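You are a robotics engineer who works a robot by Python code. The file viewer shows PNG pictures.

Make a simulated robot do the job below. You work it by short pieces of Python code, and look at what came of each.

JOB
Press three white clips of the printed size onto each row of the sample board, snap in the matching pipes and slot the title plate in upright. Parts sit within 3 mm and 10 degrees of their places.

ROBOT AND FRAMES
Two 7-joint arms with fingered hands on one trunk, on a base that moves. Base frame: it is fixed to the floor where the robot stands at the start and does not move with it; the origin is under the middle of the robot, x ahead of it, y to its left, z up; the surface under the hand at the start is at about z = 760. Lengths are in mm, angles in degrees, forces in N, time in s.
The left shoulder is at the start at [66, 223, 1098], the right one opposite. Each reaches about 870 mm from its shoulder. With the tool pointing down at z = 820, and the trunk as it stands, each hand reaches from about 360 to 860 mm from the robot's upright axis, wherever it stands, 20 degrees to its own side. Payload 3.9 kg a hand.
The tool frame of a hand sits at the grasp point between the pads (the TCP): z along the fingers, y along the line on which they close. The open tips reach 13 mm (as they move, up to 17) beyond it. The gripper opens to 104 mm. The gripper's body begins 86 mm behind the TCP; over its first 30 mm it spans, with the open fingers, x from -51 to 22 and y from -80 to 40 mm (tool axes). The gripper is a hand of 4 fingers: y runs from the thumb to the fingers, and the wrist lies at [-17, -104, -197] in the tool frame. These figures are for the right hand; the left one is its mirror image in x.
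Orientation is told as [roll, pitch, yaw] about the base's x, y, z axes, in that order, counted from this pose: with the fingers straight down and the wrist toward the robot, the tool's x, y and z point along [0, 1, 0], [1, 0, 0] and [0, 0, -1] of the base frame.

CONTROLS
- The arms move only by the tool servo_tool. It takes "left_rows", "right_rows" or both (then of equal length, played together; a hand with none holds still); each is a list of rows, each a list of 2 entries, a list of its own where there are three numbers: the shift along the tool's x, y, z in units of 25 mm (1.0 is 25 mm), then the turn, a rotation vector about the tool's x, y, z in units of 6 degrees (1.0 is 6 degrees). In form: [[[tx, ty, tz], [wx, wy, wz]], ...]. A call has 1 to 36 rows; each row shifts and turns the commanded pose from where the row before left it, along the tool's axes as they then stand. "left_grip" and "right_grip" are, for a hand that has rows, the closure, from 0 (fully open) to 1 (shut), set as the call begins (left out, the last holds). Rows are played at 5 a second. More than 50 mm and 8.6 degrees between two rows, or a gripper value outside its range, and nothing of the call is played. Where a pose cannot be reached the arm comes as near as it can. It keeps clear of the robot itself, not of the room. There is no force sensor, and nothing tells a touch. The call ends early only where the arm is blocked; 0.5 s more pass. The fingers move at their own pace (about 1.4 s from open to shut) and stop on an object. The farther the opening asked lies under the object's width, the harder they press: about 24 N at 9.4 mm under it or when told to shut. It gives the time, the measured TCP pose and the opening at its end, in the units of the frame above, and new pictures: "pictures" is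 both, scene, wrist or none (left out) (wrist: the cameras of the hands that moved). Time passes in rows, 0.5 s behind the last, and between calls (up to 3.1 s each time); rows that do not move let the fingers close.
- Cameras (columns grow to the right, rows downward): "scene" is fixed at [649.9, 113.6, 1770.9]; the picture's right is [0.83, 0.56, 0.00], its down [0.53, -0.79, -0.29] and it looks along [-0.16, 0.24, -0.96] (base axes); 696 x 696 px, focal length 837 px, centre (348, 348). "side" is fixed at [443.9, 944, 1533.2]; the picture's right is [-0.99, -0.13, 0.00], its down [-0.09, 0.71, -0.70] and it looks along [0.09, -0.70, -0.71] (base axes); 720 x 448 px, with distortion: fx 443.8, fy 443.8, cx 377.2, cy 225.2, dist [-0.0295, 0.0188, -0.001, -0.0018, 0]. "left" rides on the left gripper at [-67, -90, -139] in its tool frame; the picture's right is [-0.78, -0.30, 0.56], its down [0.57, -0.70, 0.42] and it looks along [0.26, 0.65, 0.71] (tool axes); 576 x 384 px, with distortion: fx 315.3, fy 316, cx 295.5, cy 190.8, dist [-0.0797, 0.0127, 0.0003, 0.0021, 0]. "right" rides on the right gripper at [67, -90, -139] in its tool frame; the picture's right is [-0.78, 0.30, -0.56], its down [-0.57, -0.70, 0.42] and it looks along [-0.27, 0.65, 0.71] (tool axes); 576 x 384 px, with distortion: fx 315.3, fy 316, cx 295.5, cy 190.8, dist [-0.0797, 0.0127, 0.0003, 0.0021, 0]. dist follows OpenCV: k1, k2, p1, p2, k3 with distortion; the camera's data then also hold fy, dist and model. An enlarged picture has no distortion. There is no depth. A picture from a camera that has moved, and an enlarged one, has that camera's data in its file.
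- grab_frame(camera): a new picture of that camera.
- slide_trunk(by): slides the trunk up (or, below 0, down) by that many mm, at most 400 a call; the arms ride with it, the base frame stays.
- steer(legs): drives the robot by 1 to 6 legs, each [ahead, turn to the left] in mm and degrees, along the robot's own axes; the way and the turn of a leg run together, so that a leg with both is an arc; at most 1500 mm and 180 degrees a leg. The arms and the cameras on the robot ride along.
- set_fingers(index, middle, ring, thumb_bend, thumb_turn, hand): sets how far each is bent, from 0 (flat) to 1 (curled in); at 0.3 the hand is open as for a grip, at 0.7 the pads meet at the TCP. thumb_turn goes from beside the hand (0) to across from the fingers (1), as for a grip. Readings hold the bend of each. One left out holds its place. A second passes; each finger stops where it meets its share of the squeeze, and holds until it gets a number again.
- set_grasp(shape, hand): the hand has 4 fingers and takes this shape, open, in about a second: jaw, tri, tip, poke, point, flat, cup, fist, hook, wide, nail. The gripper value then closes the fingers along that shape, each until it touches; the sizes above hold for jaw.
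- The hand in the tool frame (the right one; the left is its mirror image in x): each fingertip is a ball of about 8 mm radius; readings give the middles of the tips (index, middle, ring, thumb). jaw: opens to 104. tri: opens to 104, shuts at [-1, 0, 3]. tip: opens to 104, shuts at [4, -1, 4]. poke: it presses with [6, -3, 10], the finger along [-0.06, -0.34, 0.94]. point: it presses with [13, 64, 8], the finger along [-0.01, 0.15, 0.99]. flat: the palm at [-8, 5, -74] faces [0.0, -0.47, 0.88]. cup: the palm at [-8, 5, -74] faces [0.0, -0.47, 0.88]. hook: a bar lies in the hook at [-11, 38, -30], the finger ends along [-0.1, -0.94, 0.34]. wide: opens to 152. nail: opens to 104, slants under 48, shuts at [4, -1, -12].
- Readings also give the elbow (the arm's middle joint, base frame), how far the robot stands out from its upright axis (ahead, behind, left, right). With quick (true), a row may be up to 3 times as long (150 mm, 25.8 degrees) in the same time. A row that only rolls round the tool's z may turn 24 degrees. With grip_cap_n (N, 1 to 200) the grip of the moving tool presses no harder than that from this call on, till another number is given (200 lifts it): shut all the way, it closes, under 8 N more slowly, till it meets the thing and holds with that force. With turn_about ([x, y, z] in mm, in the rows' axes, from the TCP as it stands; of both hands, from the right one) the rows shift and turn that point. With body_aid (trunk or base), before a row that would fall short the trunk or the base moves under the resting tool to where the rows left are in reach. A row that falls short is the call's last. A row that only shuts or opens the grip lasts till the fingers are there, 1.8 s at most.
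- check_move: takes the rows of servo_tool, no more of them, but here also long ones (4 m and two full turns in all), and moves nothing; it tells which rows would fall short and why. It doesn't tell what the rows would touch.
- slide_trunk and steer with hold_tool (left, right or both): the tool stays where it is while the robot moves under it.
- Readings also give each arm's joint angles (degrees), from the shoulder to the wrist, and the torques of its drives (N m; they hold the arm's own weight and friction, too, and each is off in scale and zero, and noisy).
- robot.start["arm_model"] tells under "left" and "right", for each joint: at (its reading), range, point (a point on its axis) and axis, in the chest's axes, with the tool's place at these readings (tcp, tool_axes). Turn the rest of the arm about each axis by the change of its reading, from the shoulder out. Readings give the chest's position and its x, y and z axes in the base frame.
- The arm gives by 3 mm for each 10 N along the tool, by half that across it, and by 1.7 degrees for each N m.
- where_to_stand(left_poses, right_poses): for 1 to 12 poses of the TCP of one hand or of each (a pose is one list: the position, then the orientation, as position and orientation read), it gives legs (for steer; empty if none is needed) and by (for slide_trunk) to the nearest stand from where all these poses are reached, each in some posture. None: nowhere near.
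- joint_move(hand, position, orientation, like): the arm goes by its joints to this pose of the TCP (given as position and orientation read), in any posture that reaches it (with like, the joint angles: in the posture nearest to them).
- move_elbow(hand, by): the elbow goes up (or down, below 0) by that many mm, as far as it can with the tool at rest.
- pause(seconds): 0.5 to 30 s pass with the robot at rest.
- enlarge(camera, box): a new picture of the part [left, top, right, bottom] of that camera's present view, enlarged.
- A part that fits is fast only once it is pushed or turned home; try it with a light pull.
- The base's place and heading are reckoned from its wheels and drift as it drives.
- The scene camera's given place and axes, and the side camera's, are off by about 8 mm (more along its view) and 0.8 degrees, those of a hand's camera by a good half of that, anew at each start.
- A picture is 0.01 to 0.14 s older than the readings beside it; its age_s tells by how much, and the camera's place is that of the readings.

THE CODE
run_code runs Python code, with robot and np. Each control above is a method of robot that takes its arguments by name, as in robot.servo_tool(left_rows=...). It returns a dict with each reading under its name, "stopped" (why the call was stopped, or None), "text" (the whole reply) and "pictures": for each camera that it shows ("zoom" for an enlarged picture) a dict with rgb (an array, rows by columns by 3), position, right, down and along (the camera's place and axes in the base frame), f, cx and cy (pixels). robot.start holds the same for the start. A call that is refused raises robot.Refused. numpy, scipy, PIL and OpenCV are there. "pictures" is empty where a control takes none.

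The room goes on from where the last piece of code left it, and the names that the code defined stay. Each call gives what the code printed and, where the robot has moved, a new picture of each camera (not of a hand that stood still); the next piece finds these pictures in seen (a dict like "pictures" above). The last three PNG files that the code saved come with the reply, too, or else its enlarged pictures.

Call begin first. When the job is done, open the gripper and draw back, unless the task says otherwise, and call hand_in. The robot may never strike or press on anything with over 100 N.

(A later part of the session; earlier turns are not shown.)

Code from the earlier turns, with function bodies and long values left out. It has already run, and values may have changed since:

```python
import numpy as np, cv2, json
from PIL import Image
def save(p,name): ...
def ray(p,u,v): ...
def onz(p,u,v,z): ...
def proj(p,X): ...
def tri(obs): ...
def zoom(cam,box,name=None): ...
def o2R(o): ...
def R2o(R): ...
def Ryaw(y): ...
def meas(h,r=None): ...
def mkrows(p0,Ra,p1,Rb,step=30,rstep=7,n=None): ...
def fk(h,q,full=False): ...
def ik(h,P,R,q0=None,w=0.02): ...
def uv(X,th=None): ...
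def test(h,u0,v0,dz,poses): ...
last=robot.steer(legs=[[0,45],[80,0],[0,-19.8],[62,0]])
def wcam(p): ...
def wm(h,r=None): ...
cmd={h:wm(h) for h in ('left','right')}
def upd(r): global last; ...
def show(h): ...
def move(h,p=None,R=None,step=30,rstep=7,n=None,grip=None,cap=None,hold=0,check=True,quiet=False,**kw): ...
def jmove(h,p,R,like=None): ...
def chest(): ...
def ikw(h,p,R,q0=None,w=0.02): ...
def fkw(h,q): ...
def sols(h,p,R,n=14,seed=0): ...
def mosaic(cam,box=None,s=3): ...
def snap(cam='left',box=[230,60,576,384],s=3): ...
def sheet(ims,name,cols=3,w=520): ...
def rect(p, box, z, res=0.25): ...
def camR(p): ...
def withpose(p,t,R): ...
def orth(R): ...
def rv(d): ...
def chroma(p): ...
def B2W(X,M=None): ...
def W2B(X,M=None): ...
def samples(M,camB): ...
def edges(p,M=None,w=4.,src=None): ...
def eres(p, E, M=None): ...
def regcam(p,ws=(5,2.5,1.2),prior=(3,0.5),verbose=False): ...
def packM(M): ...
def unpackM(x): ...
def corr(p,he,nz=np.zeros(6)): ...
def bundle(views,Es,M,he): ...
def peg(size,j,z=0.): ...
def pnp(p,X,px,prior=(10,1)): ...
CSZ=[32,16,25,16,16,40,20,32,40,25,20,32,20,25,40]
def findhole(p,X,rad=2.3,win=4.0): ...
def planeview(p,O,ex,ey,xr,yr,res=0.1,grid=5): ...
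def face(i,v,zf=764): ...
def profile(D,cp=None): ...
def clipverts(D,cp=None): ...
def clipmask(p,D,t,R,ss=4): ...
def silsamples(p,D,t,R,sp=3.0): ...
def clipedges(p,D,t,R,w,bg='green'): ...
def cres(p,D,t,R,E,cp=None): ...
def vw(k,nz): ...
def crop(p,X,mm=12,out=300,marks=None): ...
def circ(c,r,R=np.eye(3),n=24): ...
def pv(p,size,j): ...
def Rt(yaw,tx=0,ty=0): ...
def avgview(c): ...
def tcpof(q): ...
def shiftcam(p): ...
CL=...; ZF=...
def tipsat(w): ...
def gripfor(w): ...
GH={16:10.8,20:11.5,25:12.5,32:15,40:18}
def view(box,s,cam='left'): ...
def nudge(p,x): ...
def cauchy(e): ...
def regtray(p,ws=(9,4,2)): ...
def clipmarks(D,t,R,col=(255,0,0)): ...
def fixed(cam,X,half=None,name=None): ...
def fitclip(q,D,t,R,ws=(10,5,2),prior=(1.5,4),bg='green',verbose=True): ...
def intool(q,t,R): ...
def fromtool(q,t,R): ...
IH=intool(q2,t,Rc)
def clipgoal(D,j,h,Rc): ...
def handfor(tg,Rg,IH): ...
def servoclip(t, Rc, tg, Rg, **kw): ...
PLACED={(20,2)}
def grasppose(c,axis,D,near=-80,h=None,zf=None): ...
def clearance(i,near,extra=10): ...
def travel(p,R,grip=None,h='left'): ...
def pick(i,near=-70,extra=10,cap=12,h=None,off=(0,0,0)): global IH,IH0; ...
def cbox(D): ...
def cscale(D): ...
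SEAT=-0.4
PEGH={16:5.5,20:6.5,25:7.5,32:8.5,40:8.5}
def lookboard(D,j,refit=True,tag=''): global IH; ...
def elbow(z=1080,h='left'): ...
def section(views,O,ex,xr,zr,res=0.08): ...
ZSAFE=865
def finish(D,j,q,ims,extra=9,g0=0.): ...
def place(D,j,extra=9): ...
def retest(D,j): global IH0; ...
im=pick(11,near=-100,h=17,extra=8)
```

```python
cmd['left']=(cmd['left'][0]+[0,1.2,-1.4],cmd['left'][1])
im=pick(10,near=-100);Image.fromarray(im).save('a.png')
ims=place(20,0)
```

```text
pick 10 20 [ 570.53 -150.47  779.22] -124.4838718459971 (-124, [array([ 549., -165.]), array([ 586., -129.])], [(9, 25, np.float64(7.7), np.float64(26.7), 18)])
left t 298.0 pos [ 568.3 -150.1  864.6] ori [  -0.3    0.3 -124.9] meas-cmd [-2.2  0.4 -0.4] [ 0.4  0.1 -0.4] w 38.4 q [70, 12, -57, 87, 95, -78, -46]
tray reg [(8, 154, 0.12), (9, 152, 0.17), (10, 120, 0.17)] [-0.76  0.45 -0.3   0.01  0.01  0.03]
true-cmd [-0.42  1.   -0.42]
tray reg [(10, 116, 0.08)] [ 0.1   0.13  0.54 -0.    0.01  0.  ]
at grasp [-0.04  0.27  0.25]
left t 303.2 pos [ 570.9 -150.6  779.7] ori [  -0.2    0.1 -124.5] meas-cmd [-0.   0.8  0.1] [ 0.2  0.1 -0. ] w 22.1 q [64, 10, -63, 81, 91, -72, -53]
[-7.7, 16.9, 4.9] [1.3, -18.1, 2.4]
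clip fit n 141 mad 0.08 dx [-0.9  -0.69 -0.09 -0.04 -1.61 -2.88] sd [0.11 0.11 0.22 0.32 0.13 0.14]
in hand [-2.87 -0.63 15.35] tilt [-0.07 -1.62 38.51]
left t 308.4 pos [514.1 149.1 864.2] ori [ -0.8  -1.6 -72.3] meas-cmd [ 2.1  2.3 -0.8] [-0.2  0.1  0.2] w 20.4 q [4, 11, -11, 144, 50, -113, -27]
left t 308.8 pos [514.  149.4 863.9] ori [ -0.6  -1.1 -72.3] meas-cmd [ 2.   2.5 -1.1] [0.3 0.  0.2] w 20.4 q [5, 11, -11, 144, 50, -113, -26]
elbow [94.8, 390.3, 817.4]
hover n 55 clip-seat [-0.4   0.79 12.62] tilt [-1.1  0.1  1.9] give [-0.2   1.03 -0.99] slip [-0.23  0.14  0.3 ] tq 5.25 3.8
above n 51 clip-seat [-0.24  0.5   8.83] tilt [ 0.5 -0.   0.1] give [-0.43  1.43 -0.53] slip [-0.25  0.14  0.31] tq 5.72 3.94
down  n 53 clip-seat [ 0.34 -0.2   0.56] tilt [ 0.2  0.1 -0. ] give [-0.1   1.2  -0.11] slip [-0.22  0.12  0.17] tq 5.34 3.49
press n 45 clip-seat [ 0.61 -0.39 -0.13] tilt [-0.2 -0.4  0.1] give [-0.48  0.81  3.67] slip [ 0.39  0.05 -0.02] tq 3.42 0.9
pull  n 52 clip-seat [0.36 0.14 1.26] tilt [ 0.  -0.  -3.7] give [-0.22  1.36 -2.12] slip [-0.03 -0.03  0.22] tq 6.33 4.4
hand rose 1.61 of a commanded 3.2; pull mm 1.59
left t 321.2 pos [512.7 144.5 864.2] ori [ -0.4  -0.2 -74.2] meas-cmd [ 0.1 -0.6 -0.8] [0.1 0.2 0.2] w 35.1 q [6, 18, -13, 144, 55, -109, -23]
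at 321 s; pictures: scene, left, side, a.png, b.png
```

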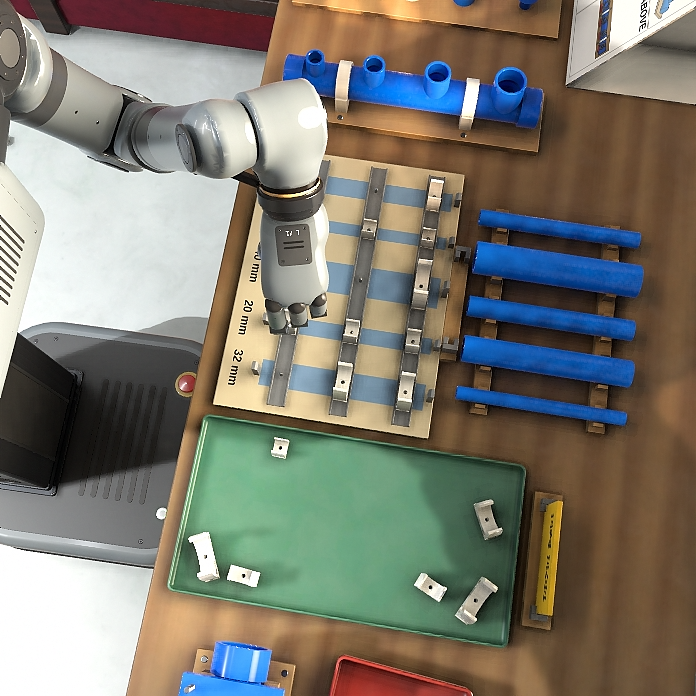

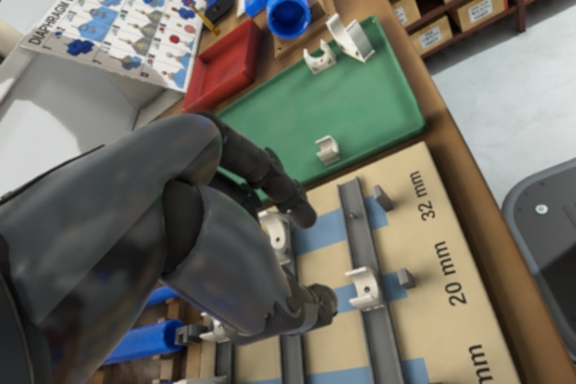

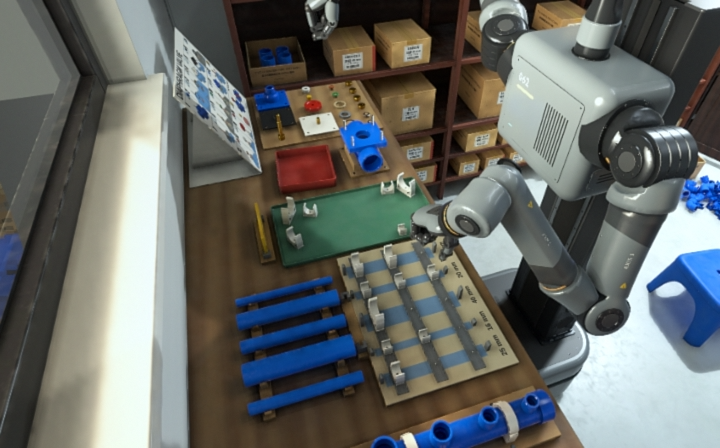

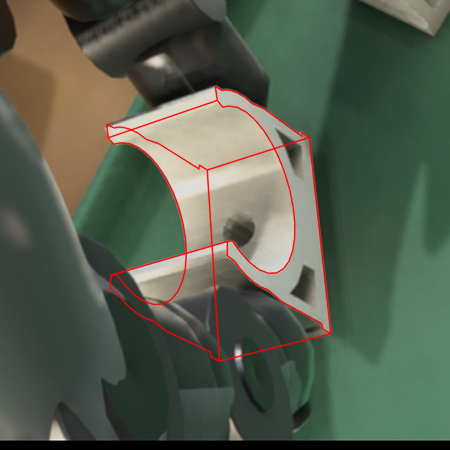

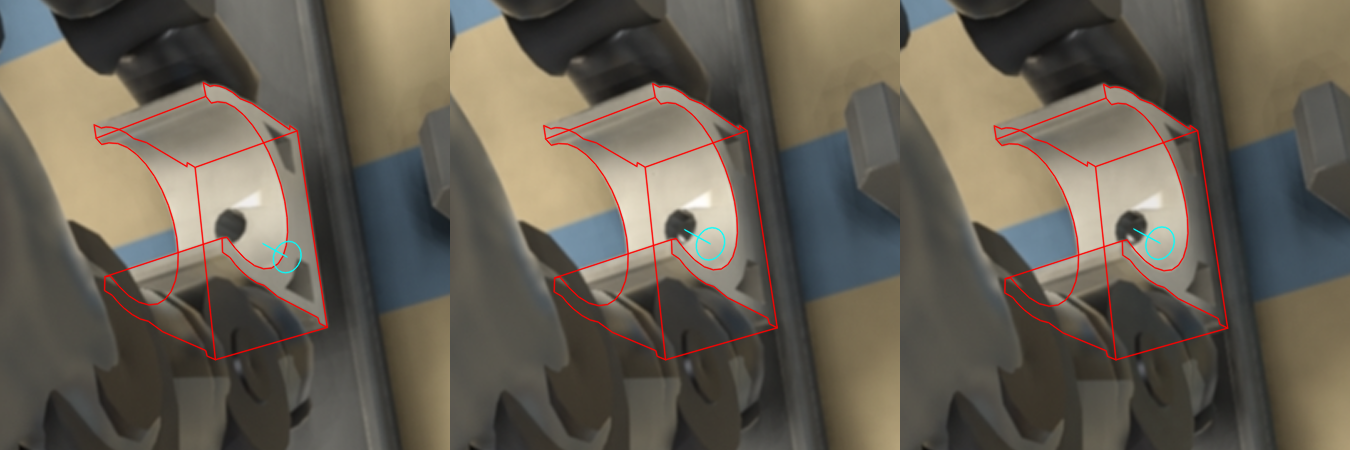

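```python
move('left',(590,120,880),-75);elbow(1070)
def reach(P,R,h='left',via=True):
    p0,Ra=cmd[h];P=np.array(P,float);top=np.r_[P[:2],max(ZSAFE,P[2])]
    rows=mkrows(p0,Ra,top,R,40,8)+mkrows(top,R,P,R,30)
    return robot.check_move(**{h+'_rows':rows})['text'].split('\n')[0]
for i,near in [(14,-100),(7,-60),(13,-20),(8,-60),(9,0),(9,-170),(1,-70)]:
    P,R,yaw=grasppose(CL[i],CL[i,2],CSZ[i],near);print(i,round(yaw),reach(P,R))
```

```text
left t 322.3 pos [591.6 120.3 878.9] ori [ -0.2   0.2 -74.8] meas-cmd [ 1.6  0.3 -1.1] [0.1 0.2 0.2] w 35.1 q [23, 27, -17, 129, 62, -100, -19]
left t 324.0 pos [591.7 120.  879.2] ori [ -0.    0.1 -74.8] meas-cmd [ 1.7 -0.  -0.8] [0.1 0.  0.2] w 35.1 q [50, 71, -50, 132, 89, -56, -9]
elbow [114.5, 609.6, 1070.4]
14 -107 left hand would fall short: row 9, 11, 12 (row 9: the arm is stretched; short by 32.0 mm and 3.0 degrees; no clear posture reaches the last pose from here; it does with the base 100.0 mm ahead and 0.0 to the left and the trunk moved by -150.0; it does with the tool turned by [4.0, -30.0, 0.0] degrees about the base axes; with body_aid the robot looks for a place from which the rows are in reach)
7 -53 every row is in reach
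13 -11 every row is in reach
8 -54 every row is in reach
9 8 every row is in reach
9 -172 every row is in reach
1 -76 every row is in reach
at 324 s; pictures: scene, left, side
```

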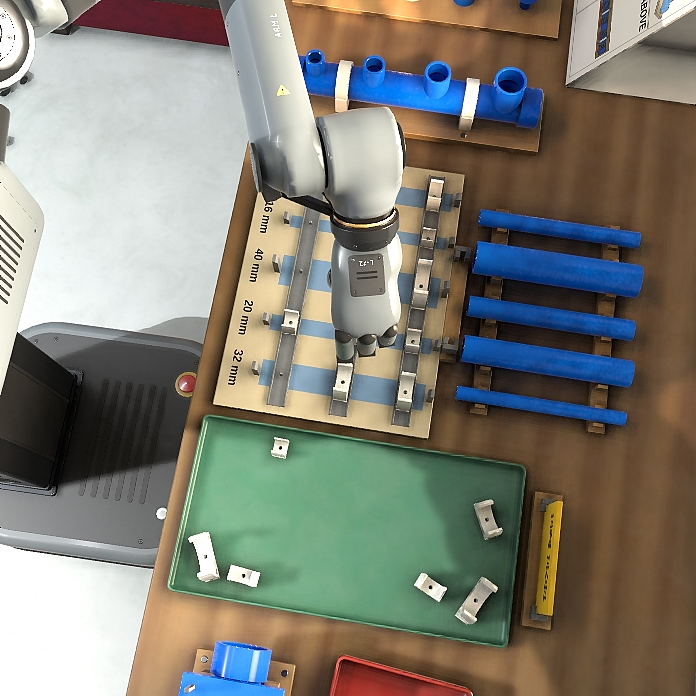

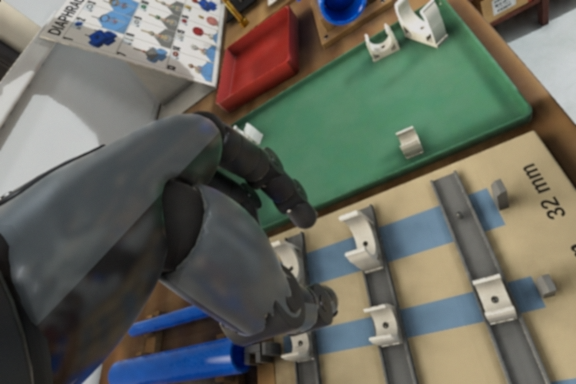

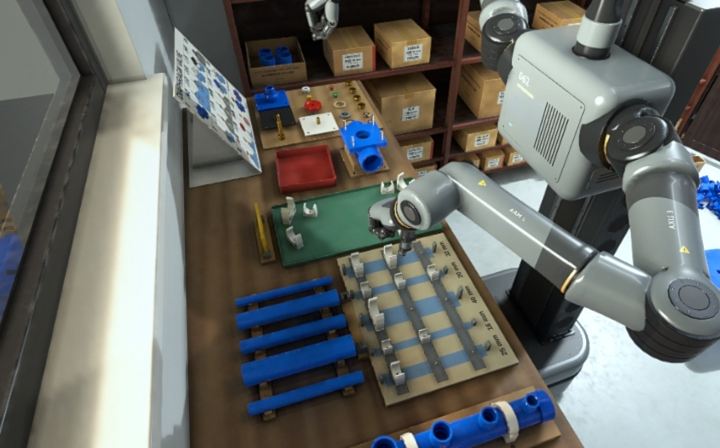

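```python
TILT=0
grasp0=grasppose
def grasppose(c,axis,D,near=-80,h=None,zf=None):
    P,R,yaw=grasp0(c,axis,D,near,h,zf)
    if TILT:
        g=np.r_[c[:2],(ZF if zf is None else zf)+(GH[D] if h is None else h)]
        a=np.array([np.cos(np.radians(axis)),np.sin(np.radians(axis)),0])
        if a@R[:,1]<0: a=-a
        Q_=rv(a*TILT);P=g+Q_@(P-g);R=Q_@R
    return P,R,yaw
for TILT in (10,15,20,25):
    P,R,yaw=grasppose(CL[14],CL[14,2],40,-100,19.5);print(TILT,(P+R@[17,-104,-197]).round(),reach(P,R)[:110])
```

```text
10 [793. -28. 982.] left hand would fall short: row 9, 10, 11 (row 9: the arm is stretched; short by 8.0 mm and 0.0 degrees; the l
15 [778. -20. 978.] every row is in reach
20 [763. -13. 973.] every row is in reach
25 [749.  -5. 967.] every row is in reach
at 324 s; pictures: scene, side
```

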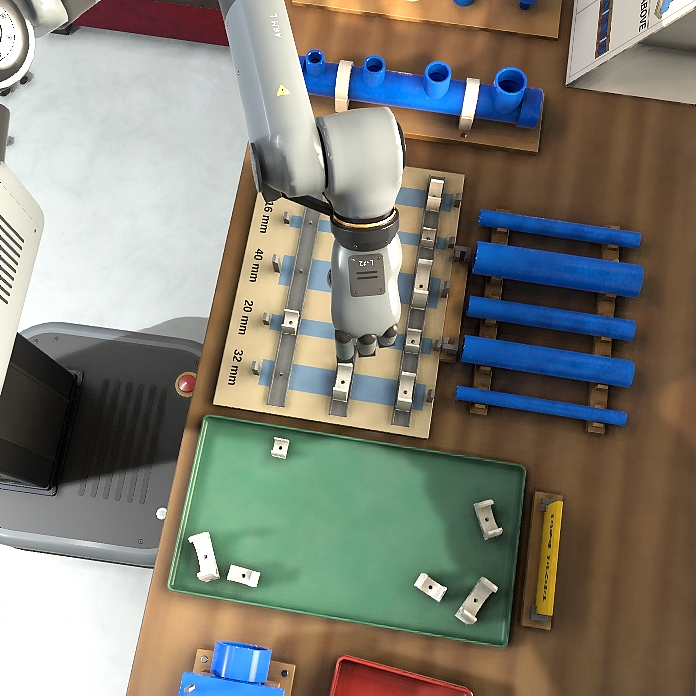

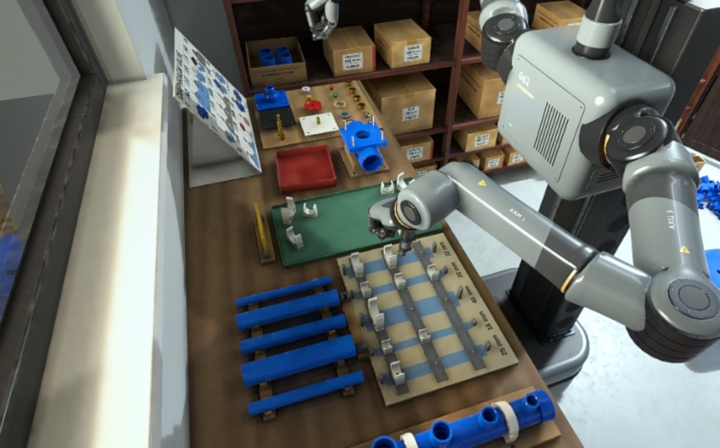

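```python
TILT=17
im=pick(14,near=-100,h=21);Image.fromarray(im).save('a.png')
TILT=0
```

```text
pick 14 40 [ 776.7  -138.12  789.98] -107.02407194329481 (-107, [array([ 757., -171.]), array([ 789., -101.])], [(7, 32, np.float64(10.6), np.float64(53.2), 24)])
left t 326.9 pos [ 777.1 -137.1  863.4] ori [  16.5   -2.9 -107.6] meas-cmd [ 0.4  1.  -1.6] [ 0.1  0.2 -0.2] w 58.5 q [79, 7, -56, 51, 94, -62, -66]
tray reg [(13, 150, 0.14), (14, 160, 0.11)] [-0.01 -0.07 -0.86 -0.03  0.03  0.03]
true-cmd [-0.21  0.5  -3.07]
tray reg [(13, 69, 0.12), (14, 164, 0.09)] [ 0.16  0.14 -0.57  0.    0.05  0.  ]
at grasp [-0.25 -0.36  0.97]
left t 331.9 pos [ 776.9 -138.6  792.4] ori [  16.6   -2.8 -107.4] meas-cmd [ 0.   0.  -0.6] [0.2 0.1 0.1] w 44.0 q [75, 1, -56, 42, 93, -58, -74]
[-8.7, 28.4, 4.4] [1.1, -31.9, 2.8]
clip fit n 145 mad 0.09 dx [-0.34 -0.47  0.25 -0.04 -0.63 -1.3 ] sd [0.13 0.18 0.21 0.22 0.14 0.12]
in hand [-10.26  -2.86  24.48] tilt [-0.07 -0.62 61.54]
at 334 s; pictures: scene, left, side, a.png
```

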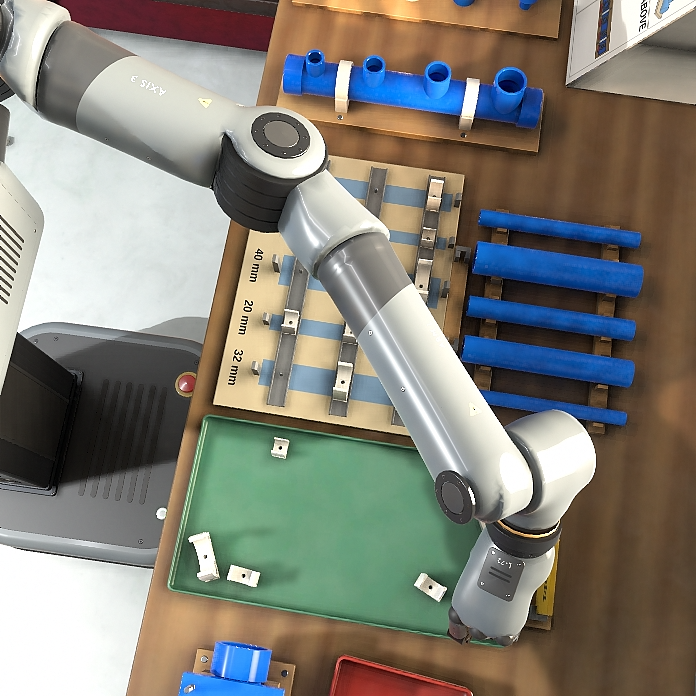

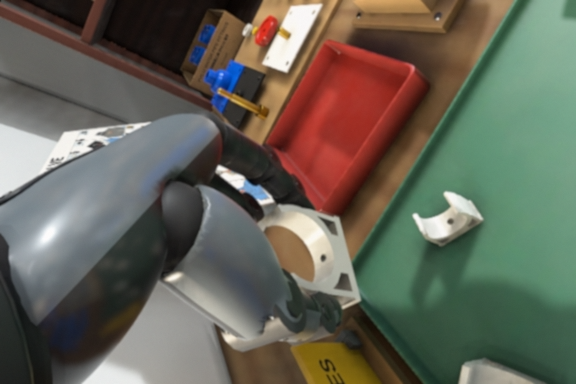

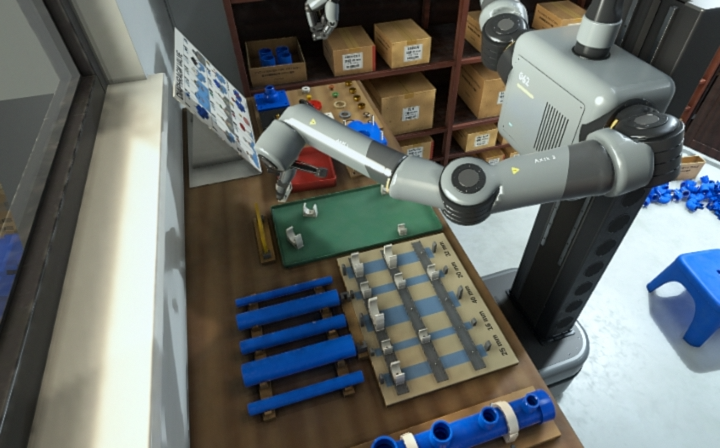

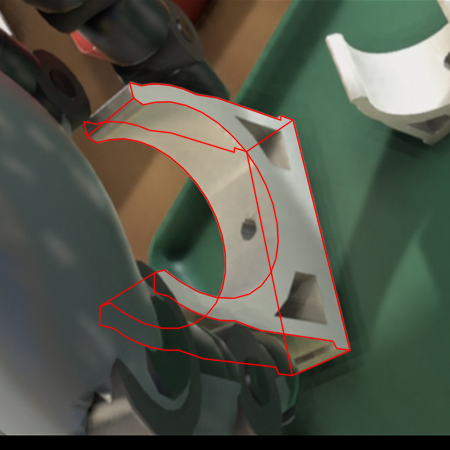

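```python
def via(p=(630,90,875)):
    Rc=Ryaw(-75)@IH0[1];tg,Rg=clipgoal(40,1,20,Rc);Ph,Rh=handfor(tg,Rg,IH0)
    travel(p,Rh)
    if not 1040<last['left_elbow'][2]<1130: elbow(1085)
via((680,90,875))
ims=place(40,1,extra=7)
```

```text
left t 336.3 pos [679.8  89.4 872.5] ori [ 16.2  -3.6 -78.3] meas-cmd [-0.2 -0.6 -2.5] [-0.2  0.2 -0. ] w 43.6 q [53, 60, -56, 122, 71, -50, -15]
left t 337.3 pos [680.1  90.  873.8] ori [ 16.3  -3.6 -78.5] meas-cmd [ 0.1 -0.  -1.2] [-0.2  0.1 -0.2] w 43.5 q [64, 65, -69, 122, 74, -41, -12]
elbow [166.7, 599.0, 1090.7]
left t 339.0 pos [585.  218.2 864.7] ori [ 16.2  -3.6 -78.4] meas-cmd [-1.4  2.3 -0.3] [-0.2  0.2 -0.1] w 43.5 q [52, 99, -64, 142, 93, -29, -32]
left t 340.6 pos [585.5 218.1 864.5] ori [ 16.2  -3.5 -78.5] meas-cmd [-0.9  2.2 -0.5] [-0.1  0.2 -0.2] w 43.5 q [15, 85, -22, 140, 87, -46, -32]
elbow [-2.7, 599.2, 1068.5]
hover n 129 clip-seat [-0.88 -0.28 14.89] tilt [-0.   0.5  0.5] give [-0.73  0.04 -0.97] slip [-0.11  0.25  0.04] tq 6.56 11.35
above n 134 clip-seat [-0.66  0.73 10.66] tilt [-0.4  0.8  1.5] give [-0.8   0.7  -0.31] slip [-0.75  0.04  0.26] tq 6.61 11.24
above n 134 clip-seat [ 0.51 -0.01 11.02] tilt [ 0.5 -0.2 -0.4] give [-0.64  0.71  0.16] slip [-0.34  0.12  0.24] tq 7.45 11.3
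down  n 118 clip-seat [ 1.52 -0.35  7.95] tilt [ 1.1  2.1 -1.8] give [ 0.75 -0.01  6.61] slip [ 0.09 -0.21 -1.25] tq 3.08 3.79
Traceback (most recent call last):
  File "code53", line 7, in <module>
    ims=place(40,1,extra=7)
  File "code45", line 33, in place
    assert q['rel'][2]<3.2 and np.abs(q['tilt']).max()<6
           ^^^^^^^^^^^^^^^^^^^^^^^^^^^^^^^^^^^^^^^^^^^^^
AssertionError
at 346 s; pictures: scene, left, side, b.png
```

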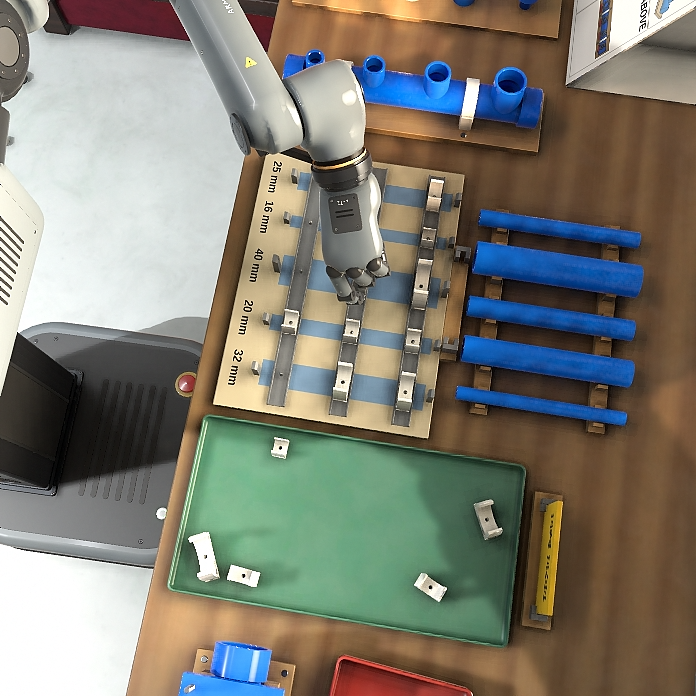

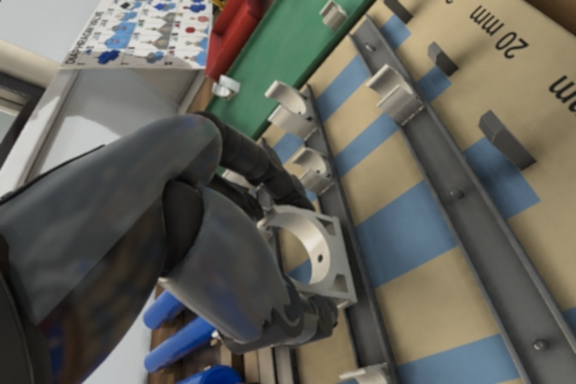

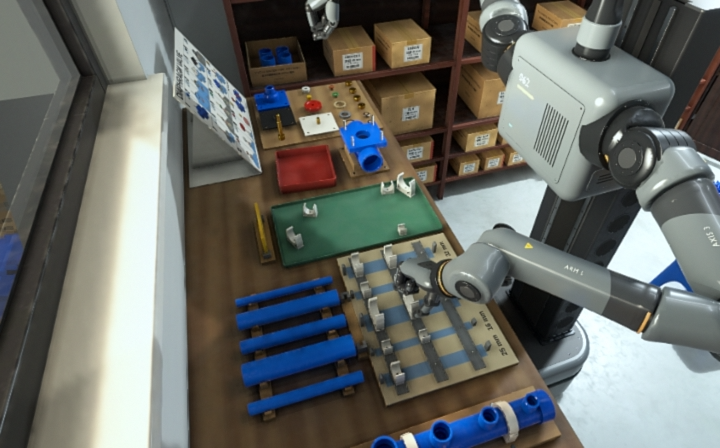

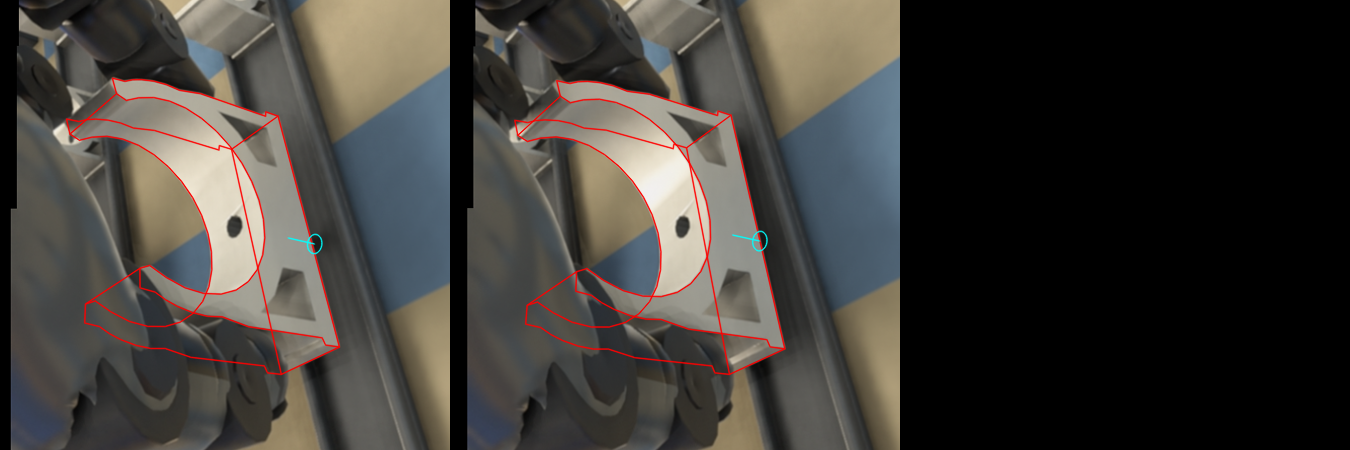

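```python
move('left',cmd['left'][0]+[0,0,9],step=2,hold=1,quiet=True)
q,t,Rc,im=lookboard(40,1,tag='off  ')
q2=view(cbox(40),3.0);t2,Rc2=fitclip(q2,40,*fromtool(q2,*IH),ws=(6,3,2),prior=(1,3),bg='any');print(intool(q2,t2,Rc2)[0],IH0[0])
Image.fromarray(crop(q2,t2+[0,0,20],45,800,clipmarks(40,t2,Rc2))).save('a.png')
```

```text
off   n 128 clip-seat [-0.05  0.42  7.65] tilt [0.5 0.3 0.2] give [-0.21  0.88 -1.28] slip [-0.71 -0.18  0.02] tq 6.83 11.51
clip fit n 254 mad 0.13 dx [ 0.01  0.04  0.03 -0.03  0.03  0.  ] sd [0.06 0.08 0.09 0.12 0.09 0.07]
[-10.99  -3.05  24.46] [-10.26  -2.86  24.48]
at 347 s; pictures: scene, side, a.png
```

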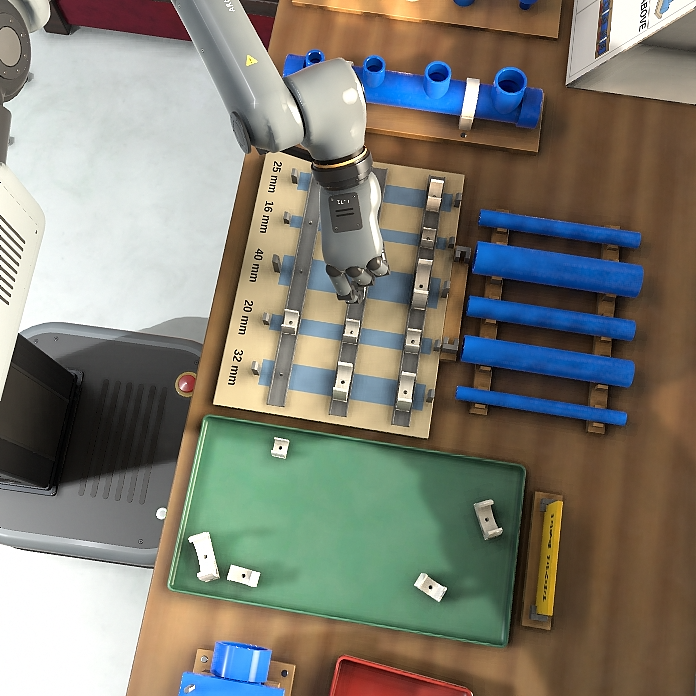

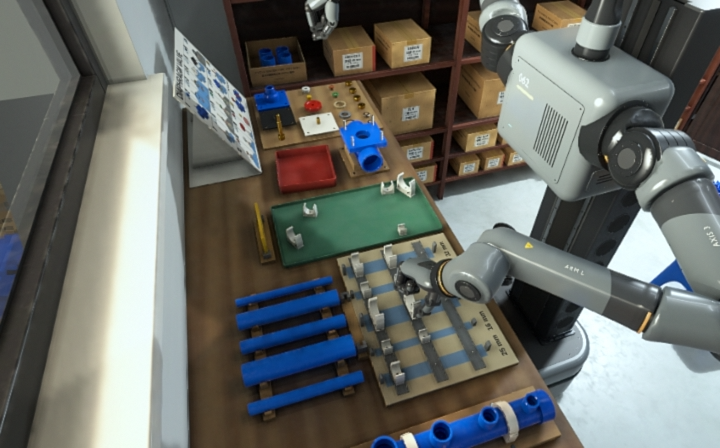

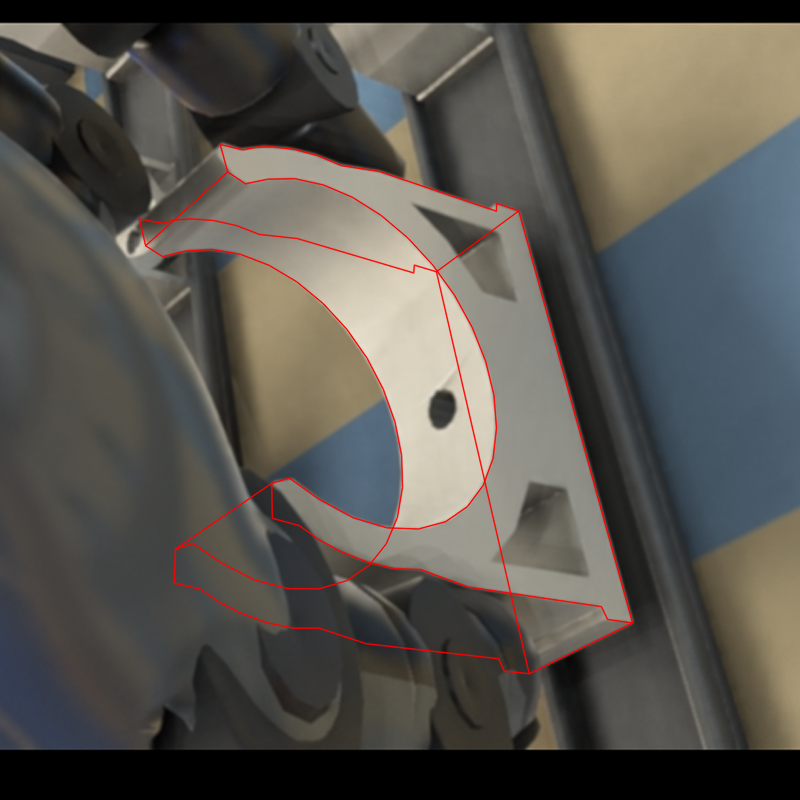

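```python
IH0=intool(q2,t2,Rc2)
for k in range(3):
    move('left',cmd['left'][0]+np.r_[-q['rel'][:2]*0.7,-2.5],step=1,hold=1,quiet=True)
    q,t,Rc,im=lookboard(40,1,tag='down ')
    if q['give'][2]>1.5: break
Image.fromarray(im).save('a.png')
```

```text
down  n 118 clip-seat [-0.44 -0.26  5.66] tilt [ 0.7 -0.1  0.1] give [-0.82  0.21 -0.76] slip [ 0.24 -0.25  0.1 ] tq 7.52 10.67
down  n 114 clip-seat [0.12 0.32 3.87] tilt [0.5 0.2 0.3] give [-0.46  0.79  0.07] slip [ 0.06 -0.1   0.17] tq 6.79 11.29
down  n 110 clip-seat [0.28 0.35 0.79] tilt [ 0.2  0.8 -0.4] give [-0.18  0.84 -0.5 ] slip [ 0.09 -0.3   0.19] tq 6.9 10.88
at 350 s; pictures: scene, left, side, a.png
```

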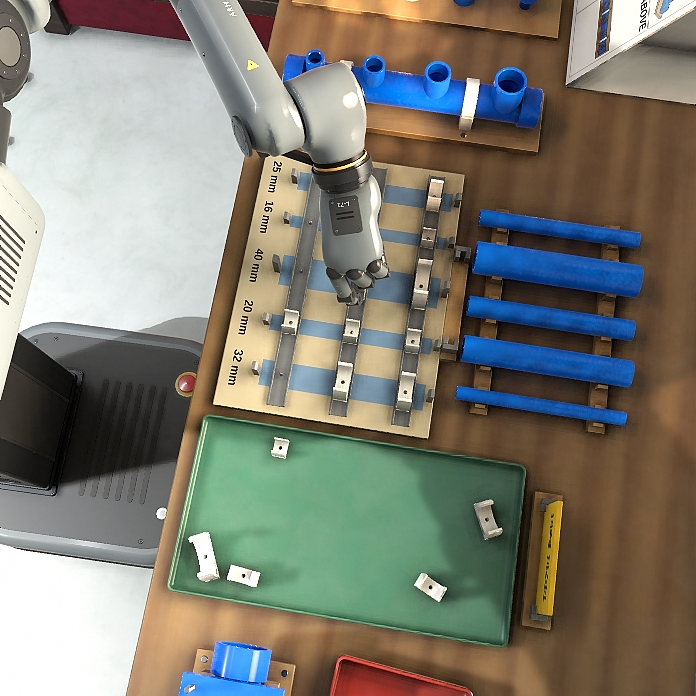

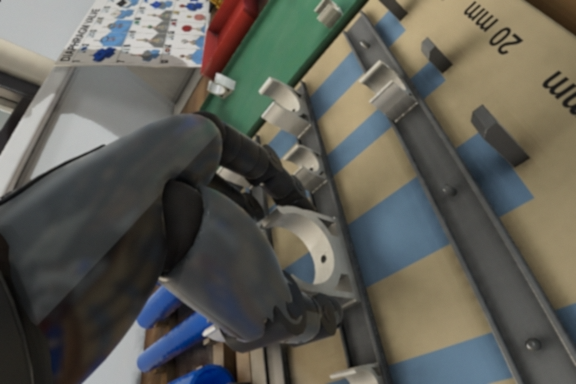

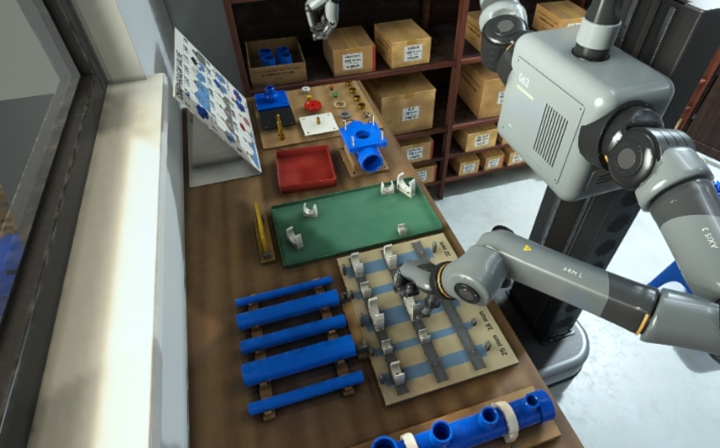

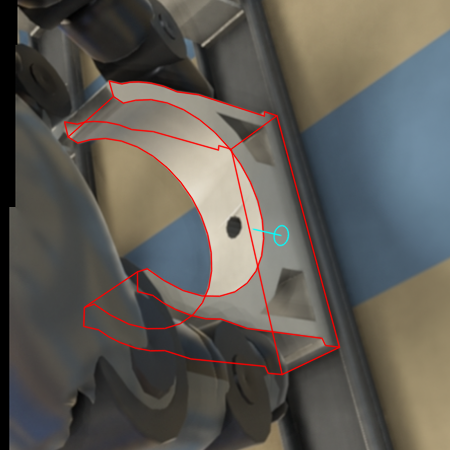

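```python
finish(40,1,q,[im],7,-0.5)
def place(D,j,extra=9):
    assert (D,j) not in PLACED
    Rc=Ryaw(-75)@IH0[1];tg,Rg=clipgoal(D,j,PEGH[D]+7,Rc);Ph,Rh=handfor(tg,Rg,IH0)
    travel(np.r_[Ph[:2],max(ZSAFE,cmd['left'][0][2])],Rh)
    if not 1000<last['left_elbow'][2]-(last['chest position'][2]-1097)<1150: elbow(last['chest position'][2]-25)
    move('left',Ph,Rh,step=12,hold=1,quiet=True)
    q,t,Rc,im=lookboard(D,j,tag='hover');assert np.linalg.norm(q['rel'][:2])<4
    for k in range(4):
        tg,Rg=clipgoal(D,j,PEGH[D]+1.2,Rc)
        if np.abs(q['tilt']).max()<1.0 or k>1: Rg=Rc
        servoclip(t,Rc,tg,Rg,step=2,hold=1,quiet=True)
        q,t,Rc,im=lookboard(D,j,tag='above')
        if np.linalg.norm(q['rel'][:2])<0.65: break
    assert np.linalg.norm(q['rel'][:2])<1.0
    g0=q['give'][2];ims=[im]
    servoclip(t,Rc,clipgoal(D,j,PEGH[D]-3.3,Rc)[0],Rc,step=1.2,hold=1,quiet=True)
    q,t,Rc,im=lookboard(D,j,tag='tip  ');sheet(ims+[im],'b.png',3,450)
    assert q['rel'][2]<PEGH[D]-1.5
    servoclip(t,Rc,clipgoal(D,j,SEAT,Rc)[0],Rc,step=1.5,hold=1,quiet=True)
    q,t,Rc,im=lookboard(D,j,tag='down ');ims.append(im);sheet(ims,'b.png',3,450)
    assert q['rel'][2]<3.2 and np.abs(q['tilt']).max()<6
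    return finish(D,j,q,ims,extra,g0)
```

```text
press n 98 clip-seat [ 0.36 -0.2   0.09] tilt [-0.2 -0.3 -0.7] give [-0.8   0.44  3.53] slip [ 0.76 -0.04 -0.2 ] tq 4.86 7.86
pull  n 114 clip-seat [-0.14  0.25  0.56] tilt [ 0.2  0.1 -0.5] give [-0.64  1.05 -2.5 ] slip [0.01 0.01 0.36] tq 8.38 13.46
hand rose 1.2 of a commanded 3.2; pull mm 2.0
left t 358.4 pos [584.5 216.5 864.6] ori [ 17.1  -3.1 -79.8] meas-cmd [-2.7  1.8 -0.4] [0.  0.1 0.1] w 58.8 q [15, 84, -22, 140, 87, -46, -34]
at 358 s; pictures: scene, left, side, b.png
```

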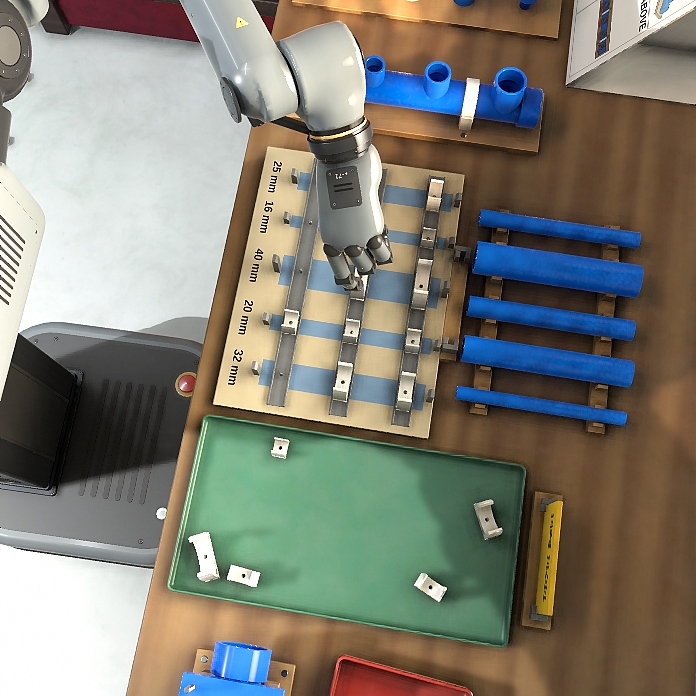

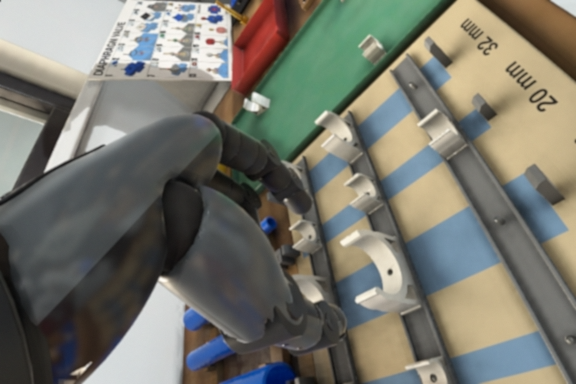

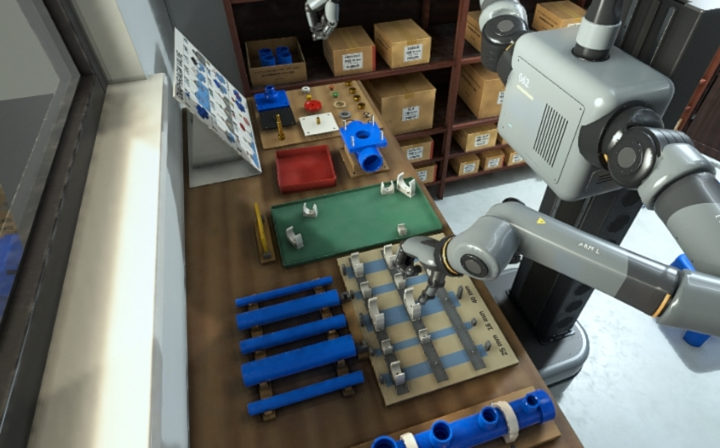

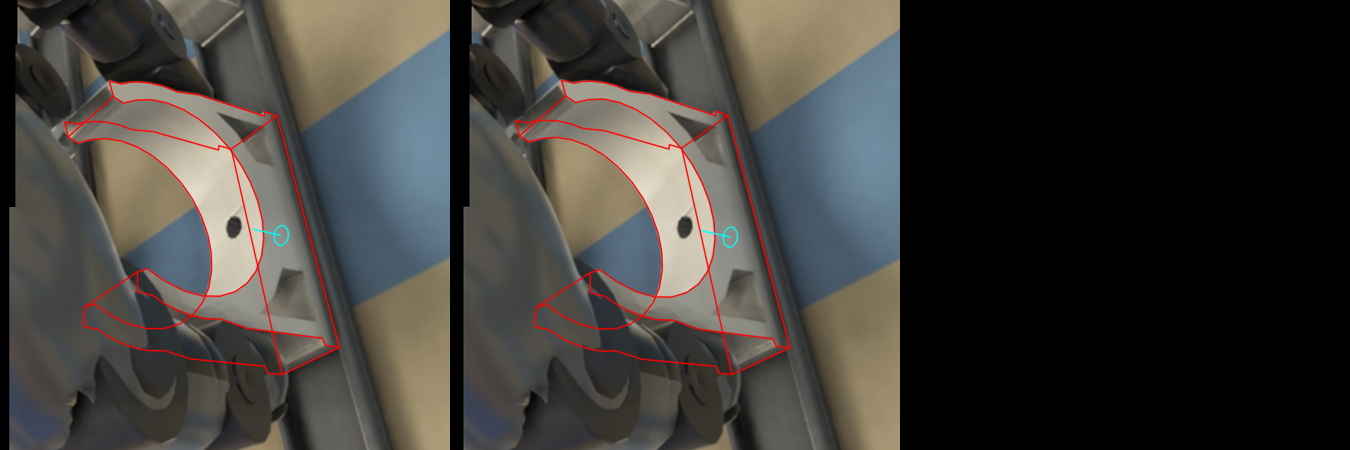

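```python
im=pick(13,near=-30);Image.fromarray(im).save('a.png')
via((650,60,875))
ims=place(25,1)
```

```text
pick 13 25 [ 725.06 -126.87  780.22] -10.799024444498173 (-11, [array([ 750., -141.]), array([ 696., -121.])], [])
left t 361.6 pos [ 723.7 -125.9  865.2] ori [  0.1   0.1 -10.7] meas-cmd [-1.4  1.   0.2] [0.1 0.1 0.1] w 40.5 q [64, 5, -60, 81, 26, -85, 64]
tray reg [(13, 148, 0.1)] [-0.06  0.56  0.19  0.01 -0.   -0.  ]
true-cmd [-0.63  1.59 -2.37]
tray reg [(13, 170, 0.08)] [-0.45 -0.06  0.36 -0.    0.01  0.  ]
at grasp [-1.19 -0.02 -0.01]
left t 366.6 pos [ 723.9 -126.9  779.9] ori [  0.1   0.1 -10.8] meas-cmd [-1.8  1.6 -2.7] [ 0.1  0.1 -0. ] w 27.4 q [59, 4, -66, 75, 21, -76, 67]
[-8.5, 20.7, 4.2] [0.6, -21.3, 1.5]
clip fit n 133 mad 0.06 dx [ 0.04  0.68  0.58  0.29  0.96 -2.41] sd [0.11 0.11 0.19 0.25 0.17 0.13]
in hand [-2.96 -0.41 15.4 ] tilt [  0.24   0.94 -25.98]
left t 371.1 pos [649.5  60.6 874.4] ori [  0.   -1.  -74.1] meas-cmd [-0.5  0.6 -0.6] [-0.1 -0.4  0.1] w 27.4 q [46, 45, -42, 116, 76, -71, -10]
left t 372.3 pos [650.2  60.9 874.4] ori [ -0.4  -0.6 -74.4] meas-cmd [ 0.2  0.9 -0.6] [ 0.1  0.1 -0.2] w 27.4 q [67, 59, -65, 117, 90, -52, -8]
elbow [194.9, 592.3, 1082.6]
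left t 374.7 pos [586.  344.6 874.9] ori [ -0.4  -0.8 -74.4] meas-cmd [ 1.2  3.3 -0.1] [-0.   0.1 -0.2] w 27.4 q [44, 102, -49, 119, 132, -54, -59]
left t 376.4 pos [585.9 342.8 874.6] ori [ -0.4  -0.6 -74.4] meas-cmd [ 1.1  1.5 -0.4] [ 0.1  0.1 -0.2] w 27.4 q [8, 84, -5, 119, 114, -69, -49]
elbow [-19.4, 593.0, 1069.3]
hover n 101 clip-seat [ 0.38  0.71 14.18] tilt [0.3 0.4 1.1] give [ 0.7   0.66 -0.5 ] slip [-0.28 -0.08  0.23] tq 7.82 12.61
above n 103 clip-seat [0.54 0.61 9.9 ] tilt [0.1 0.1 0.3] give [1.29 1.21 0.27] slip [-0.3  -0.11  0.2 ] tq 7.24 13.01
above n 97 clip-seat [-0.83 -0.74  8.2 ] tilt [-0.9  0.4  1.6] give [ 0.97  0.55 -0.34] slip [-0.8  -0.18  0.49] tq 8.3 12.73
above n 102 clip-seat [-0.79  0.14  9.15] tilt [-0.9  0.4  1.6] give [ 0.15  0.74 -0.25] slip [-0.8  -0.13  0.52] tq 7.32 12.63
above n 104 clip-seat [0.34 0.49 8.85] tilt [-0.9  0.5  1.6] give [ 0.51  1.25 -0.49] slip [-0.8  -0.1   0.54] tq 7.78 12.5
tip   n 96 clip-seat [-0.12  0.21  4.73] tilt [-0.6  0.1  0.2] give [-0.11  1.35 -0.57] slip [-0.3  -0.1   0.33] tq 7.74 12.47
down  n 93 clip-seat [ 1.64 -1.06  0.9 ] tilt [-1.7 -3.4 -0.7] give [ 0.13  0.8  -0.09] slip [ 0.91  0.76 -0.09] tq 7.59 12.36
press n 93 clip-seat [ 1.12 -0.92 -0.13] tilt [-0.5 -0.8 -3.1] give [0.02 0.59 3.71] slip [ 0.56  0.34 -0.28] tq 5.65 7.91
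pull  n 90 clip-seat [-0.06 -0.14  0.52] tilt [-0.1  0.1 -0. ] give [-0.14  0.79 -2.33] slip [-0.2  -0.48  0.44] tq 8.45 14.44
hand rose 1.36 of a commanded 3.2; pull mm 1.84
left t 390.6 pos [585.4 342.  865.6] ori [ -0.1  -0.8 -75.4] meas-cmd [0.3 2.1 0.6] [ 0.4  0.2 -0.1] w 41.9 q [8, 83, -6, 119, 113, -68, -50]
at 391 s; pictures: scene, left, side, a.png, b.png
```

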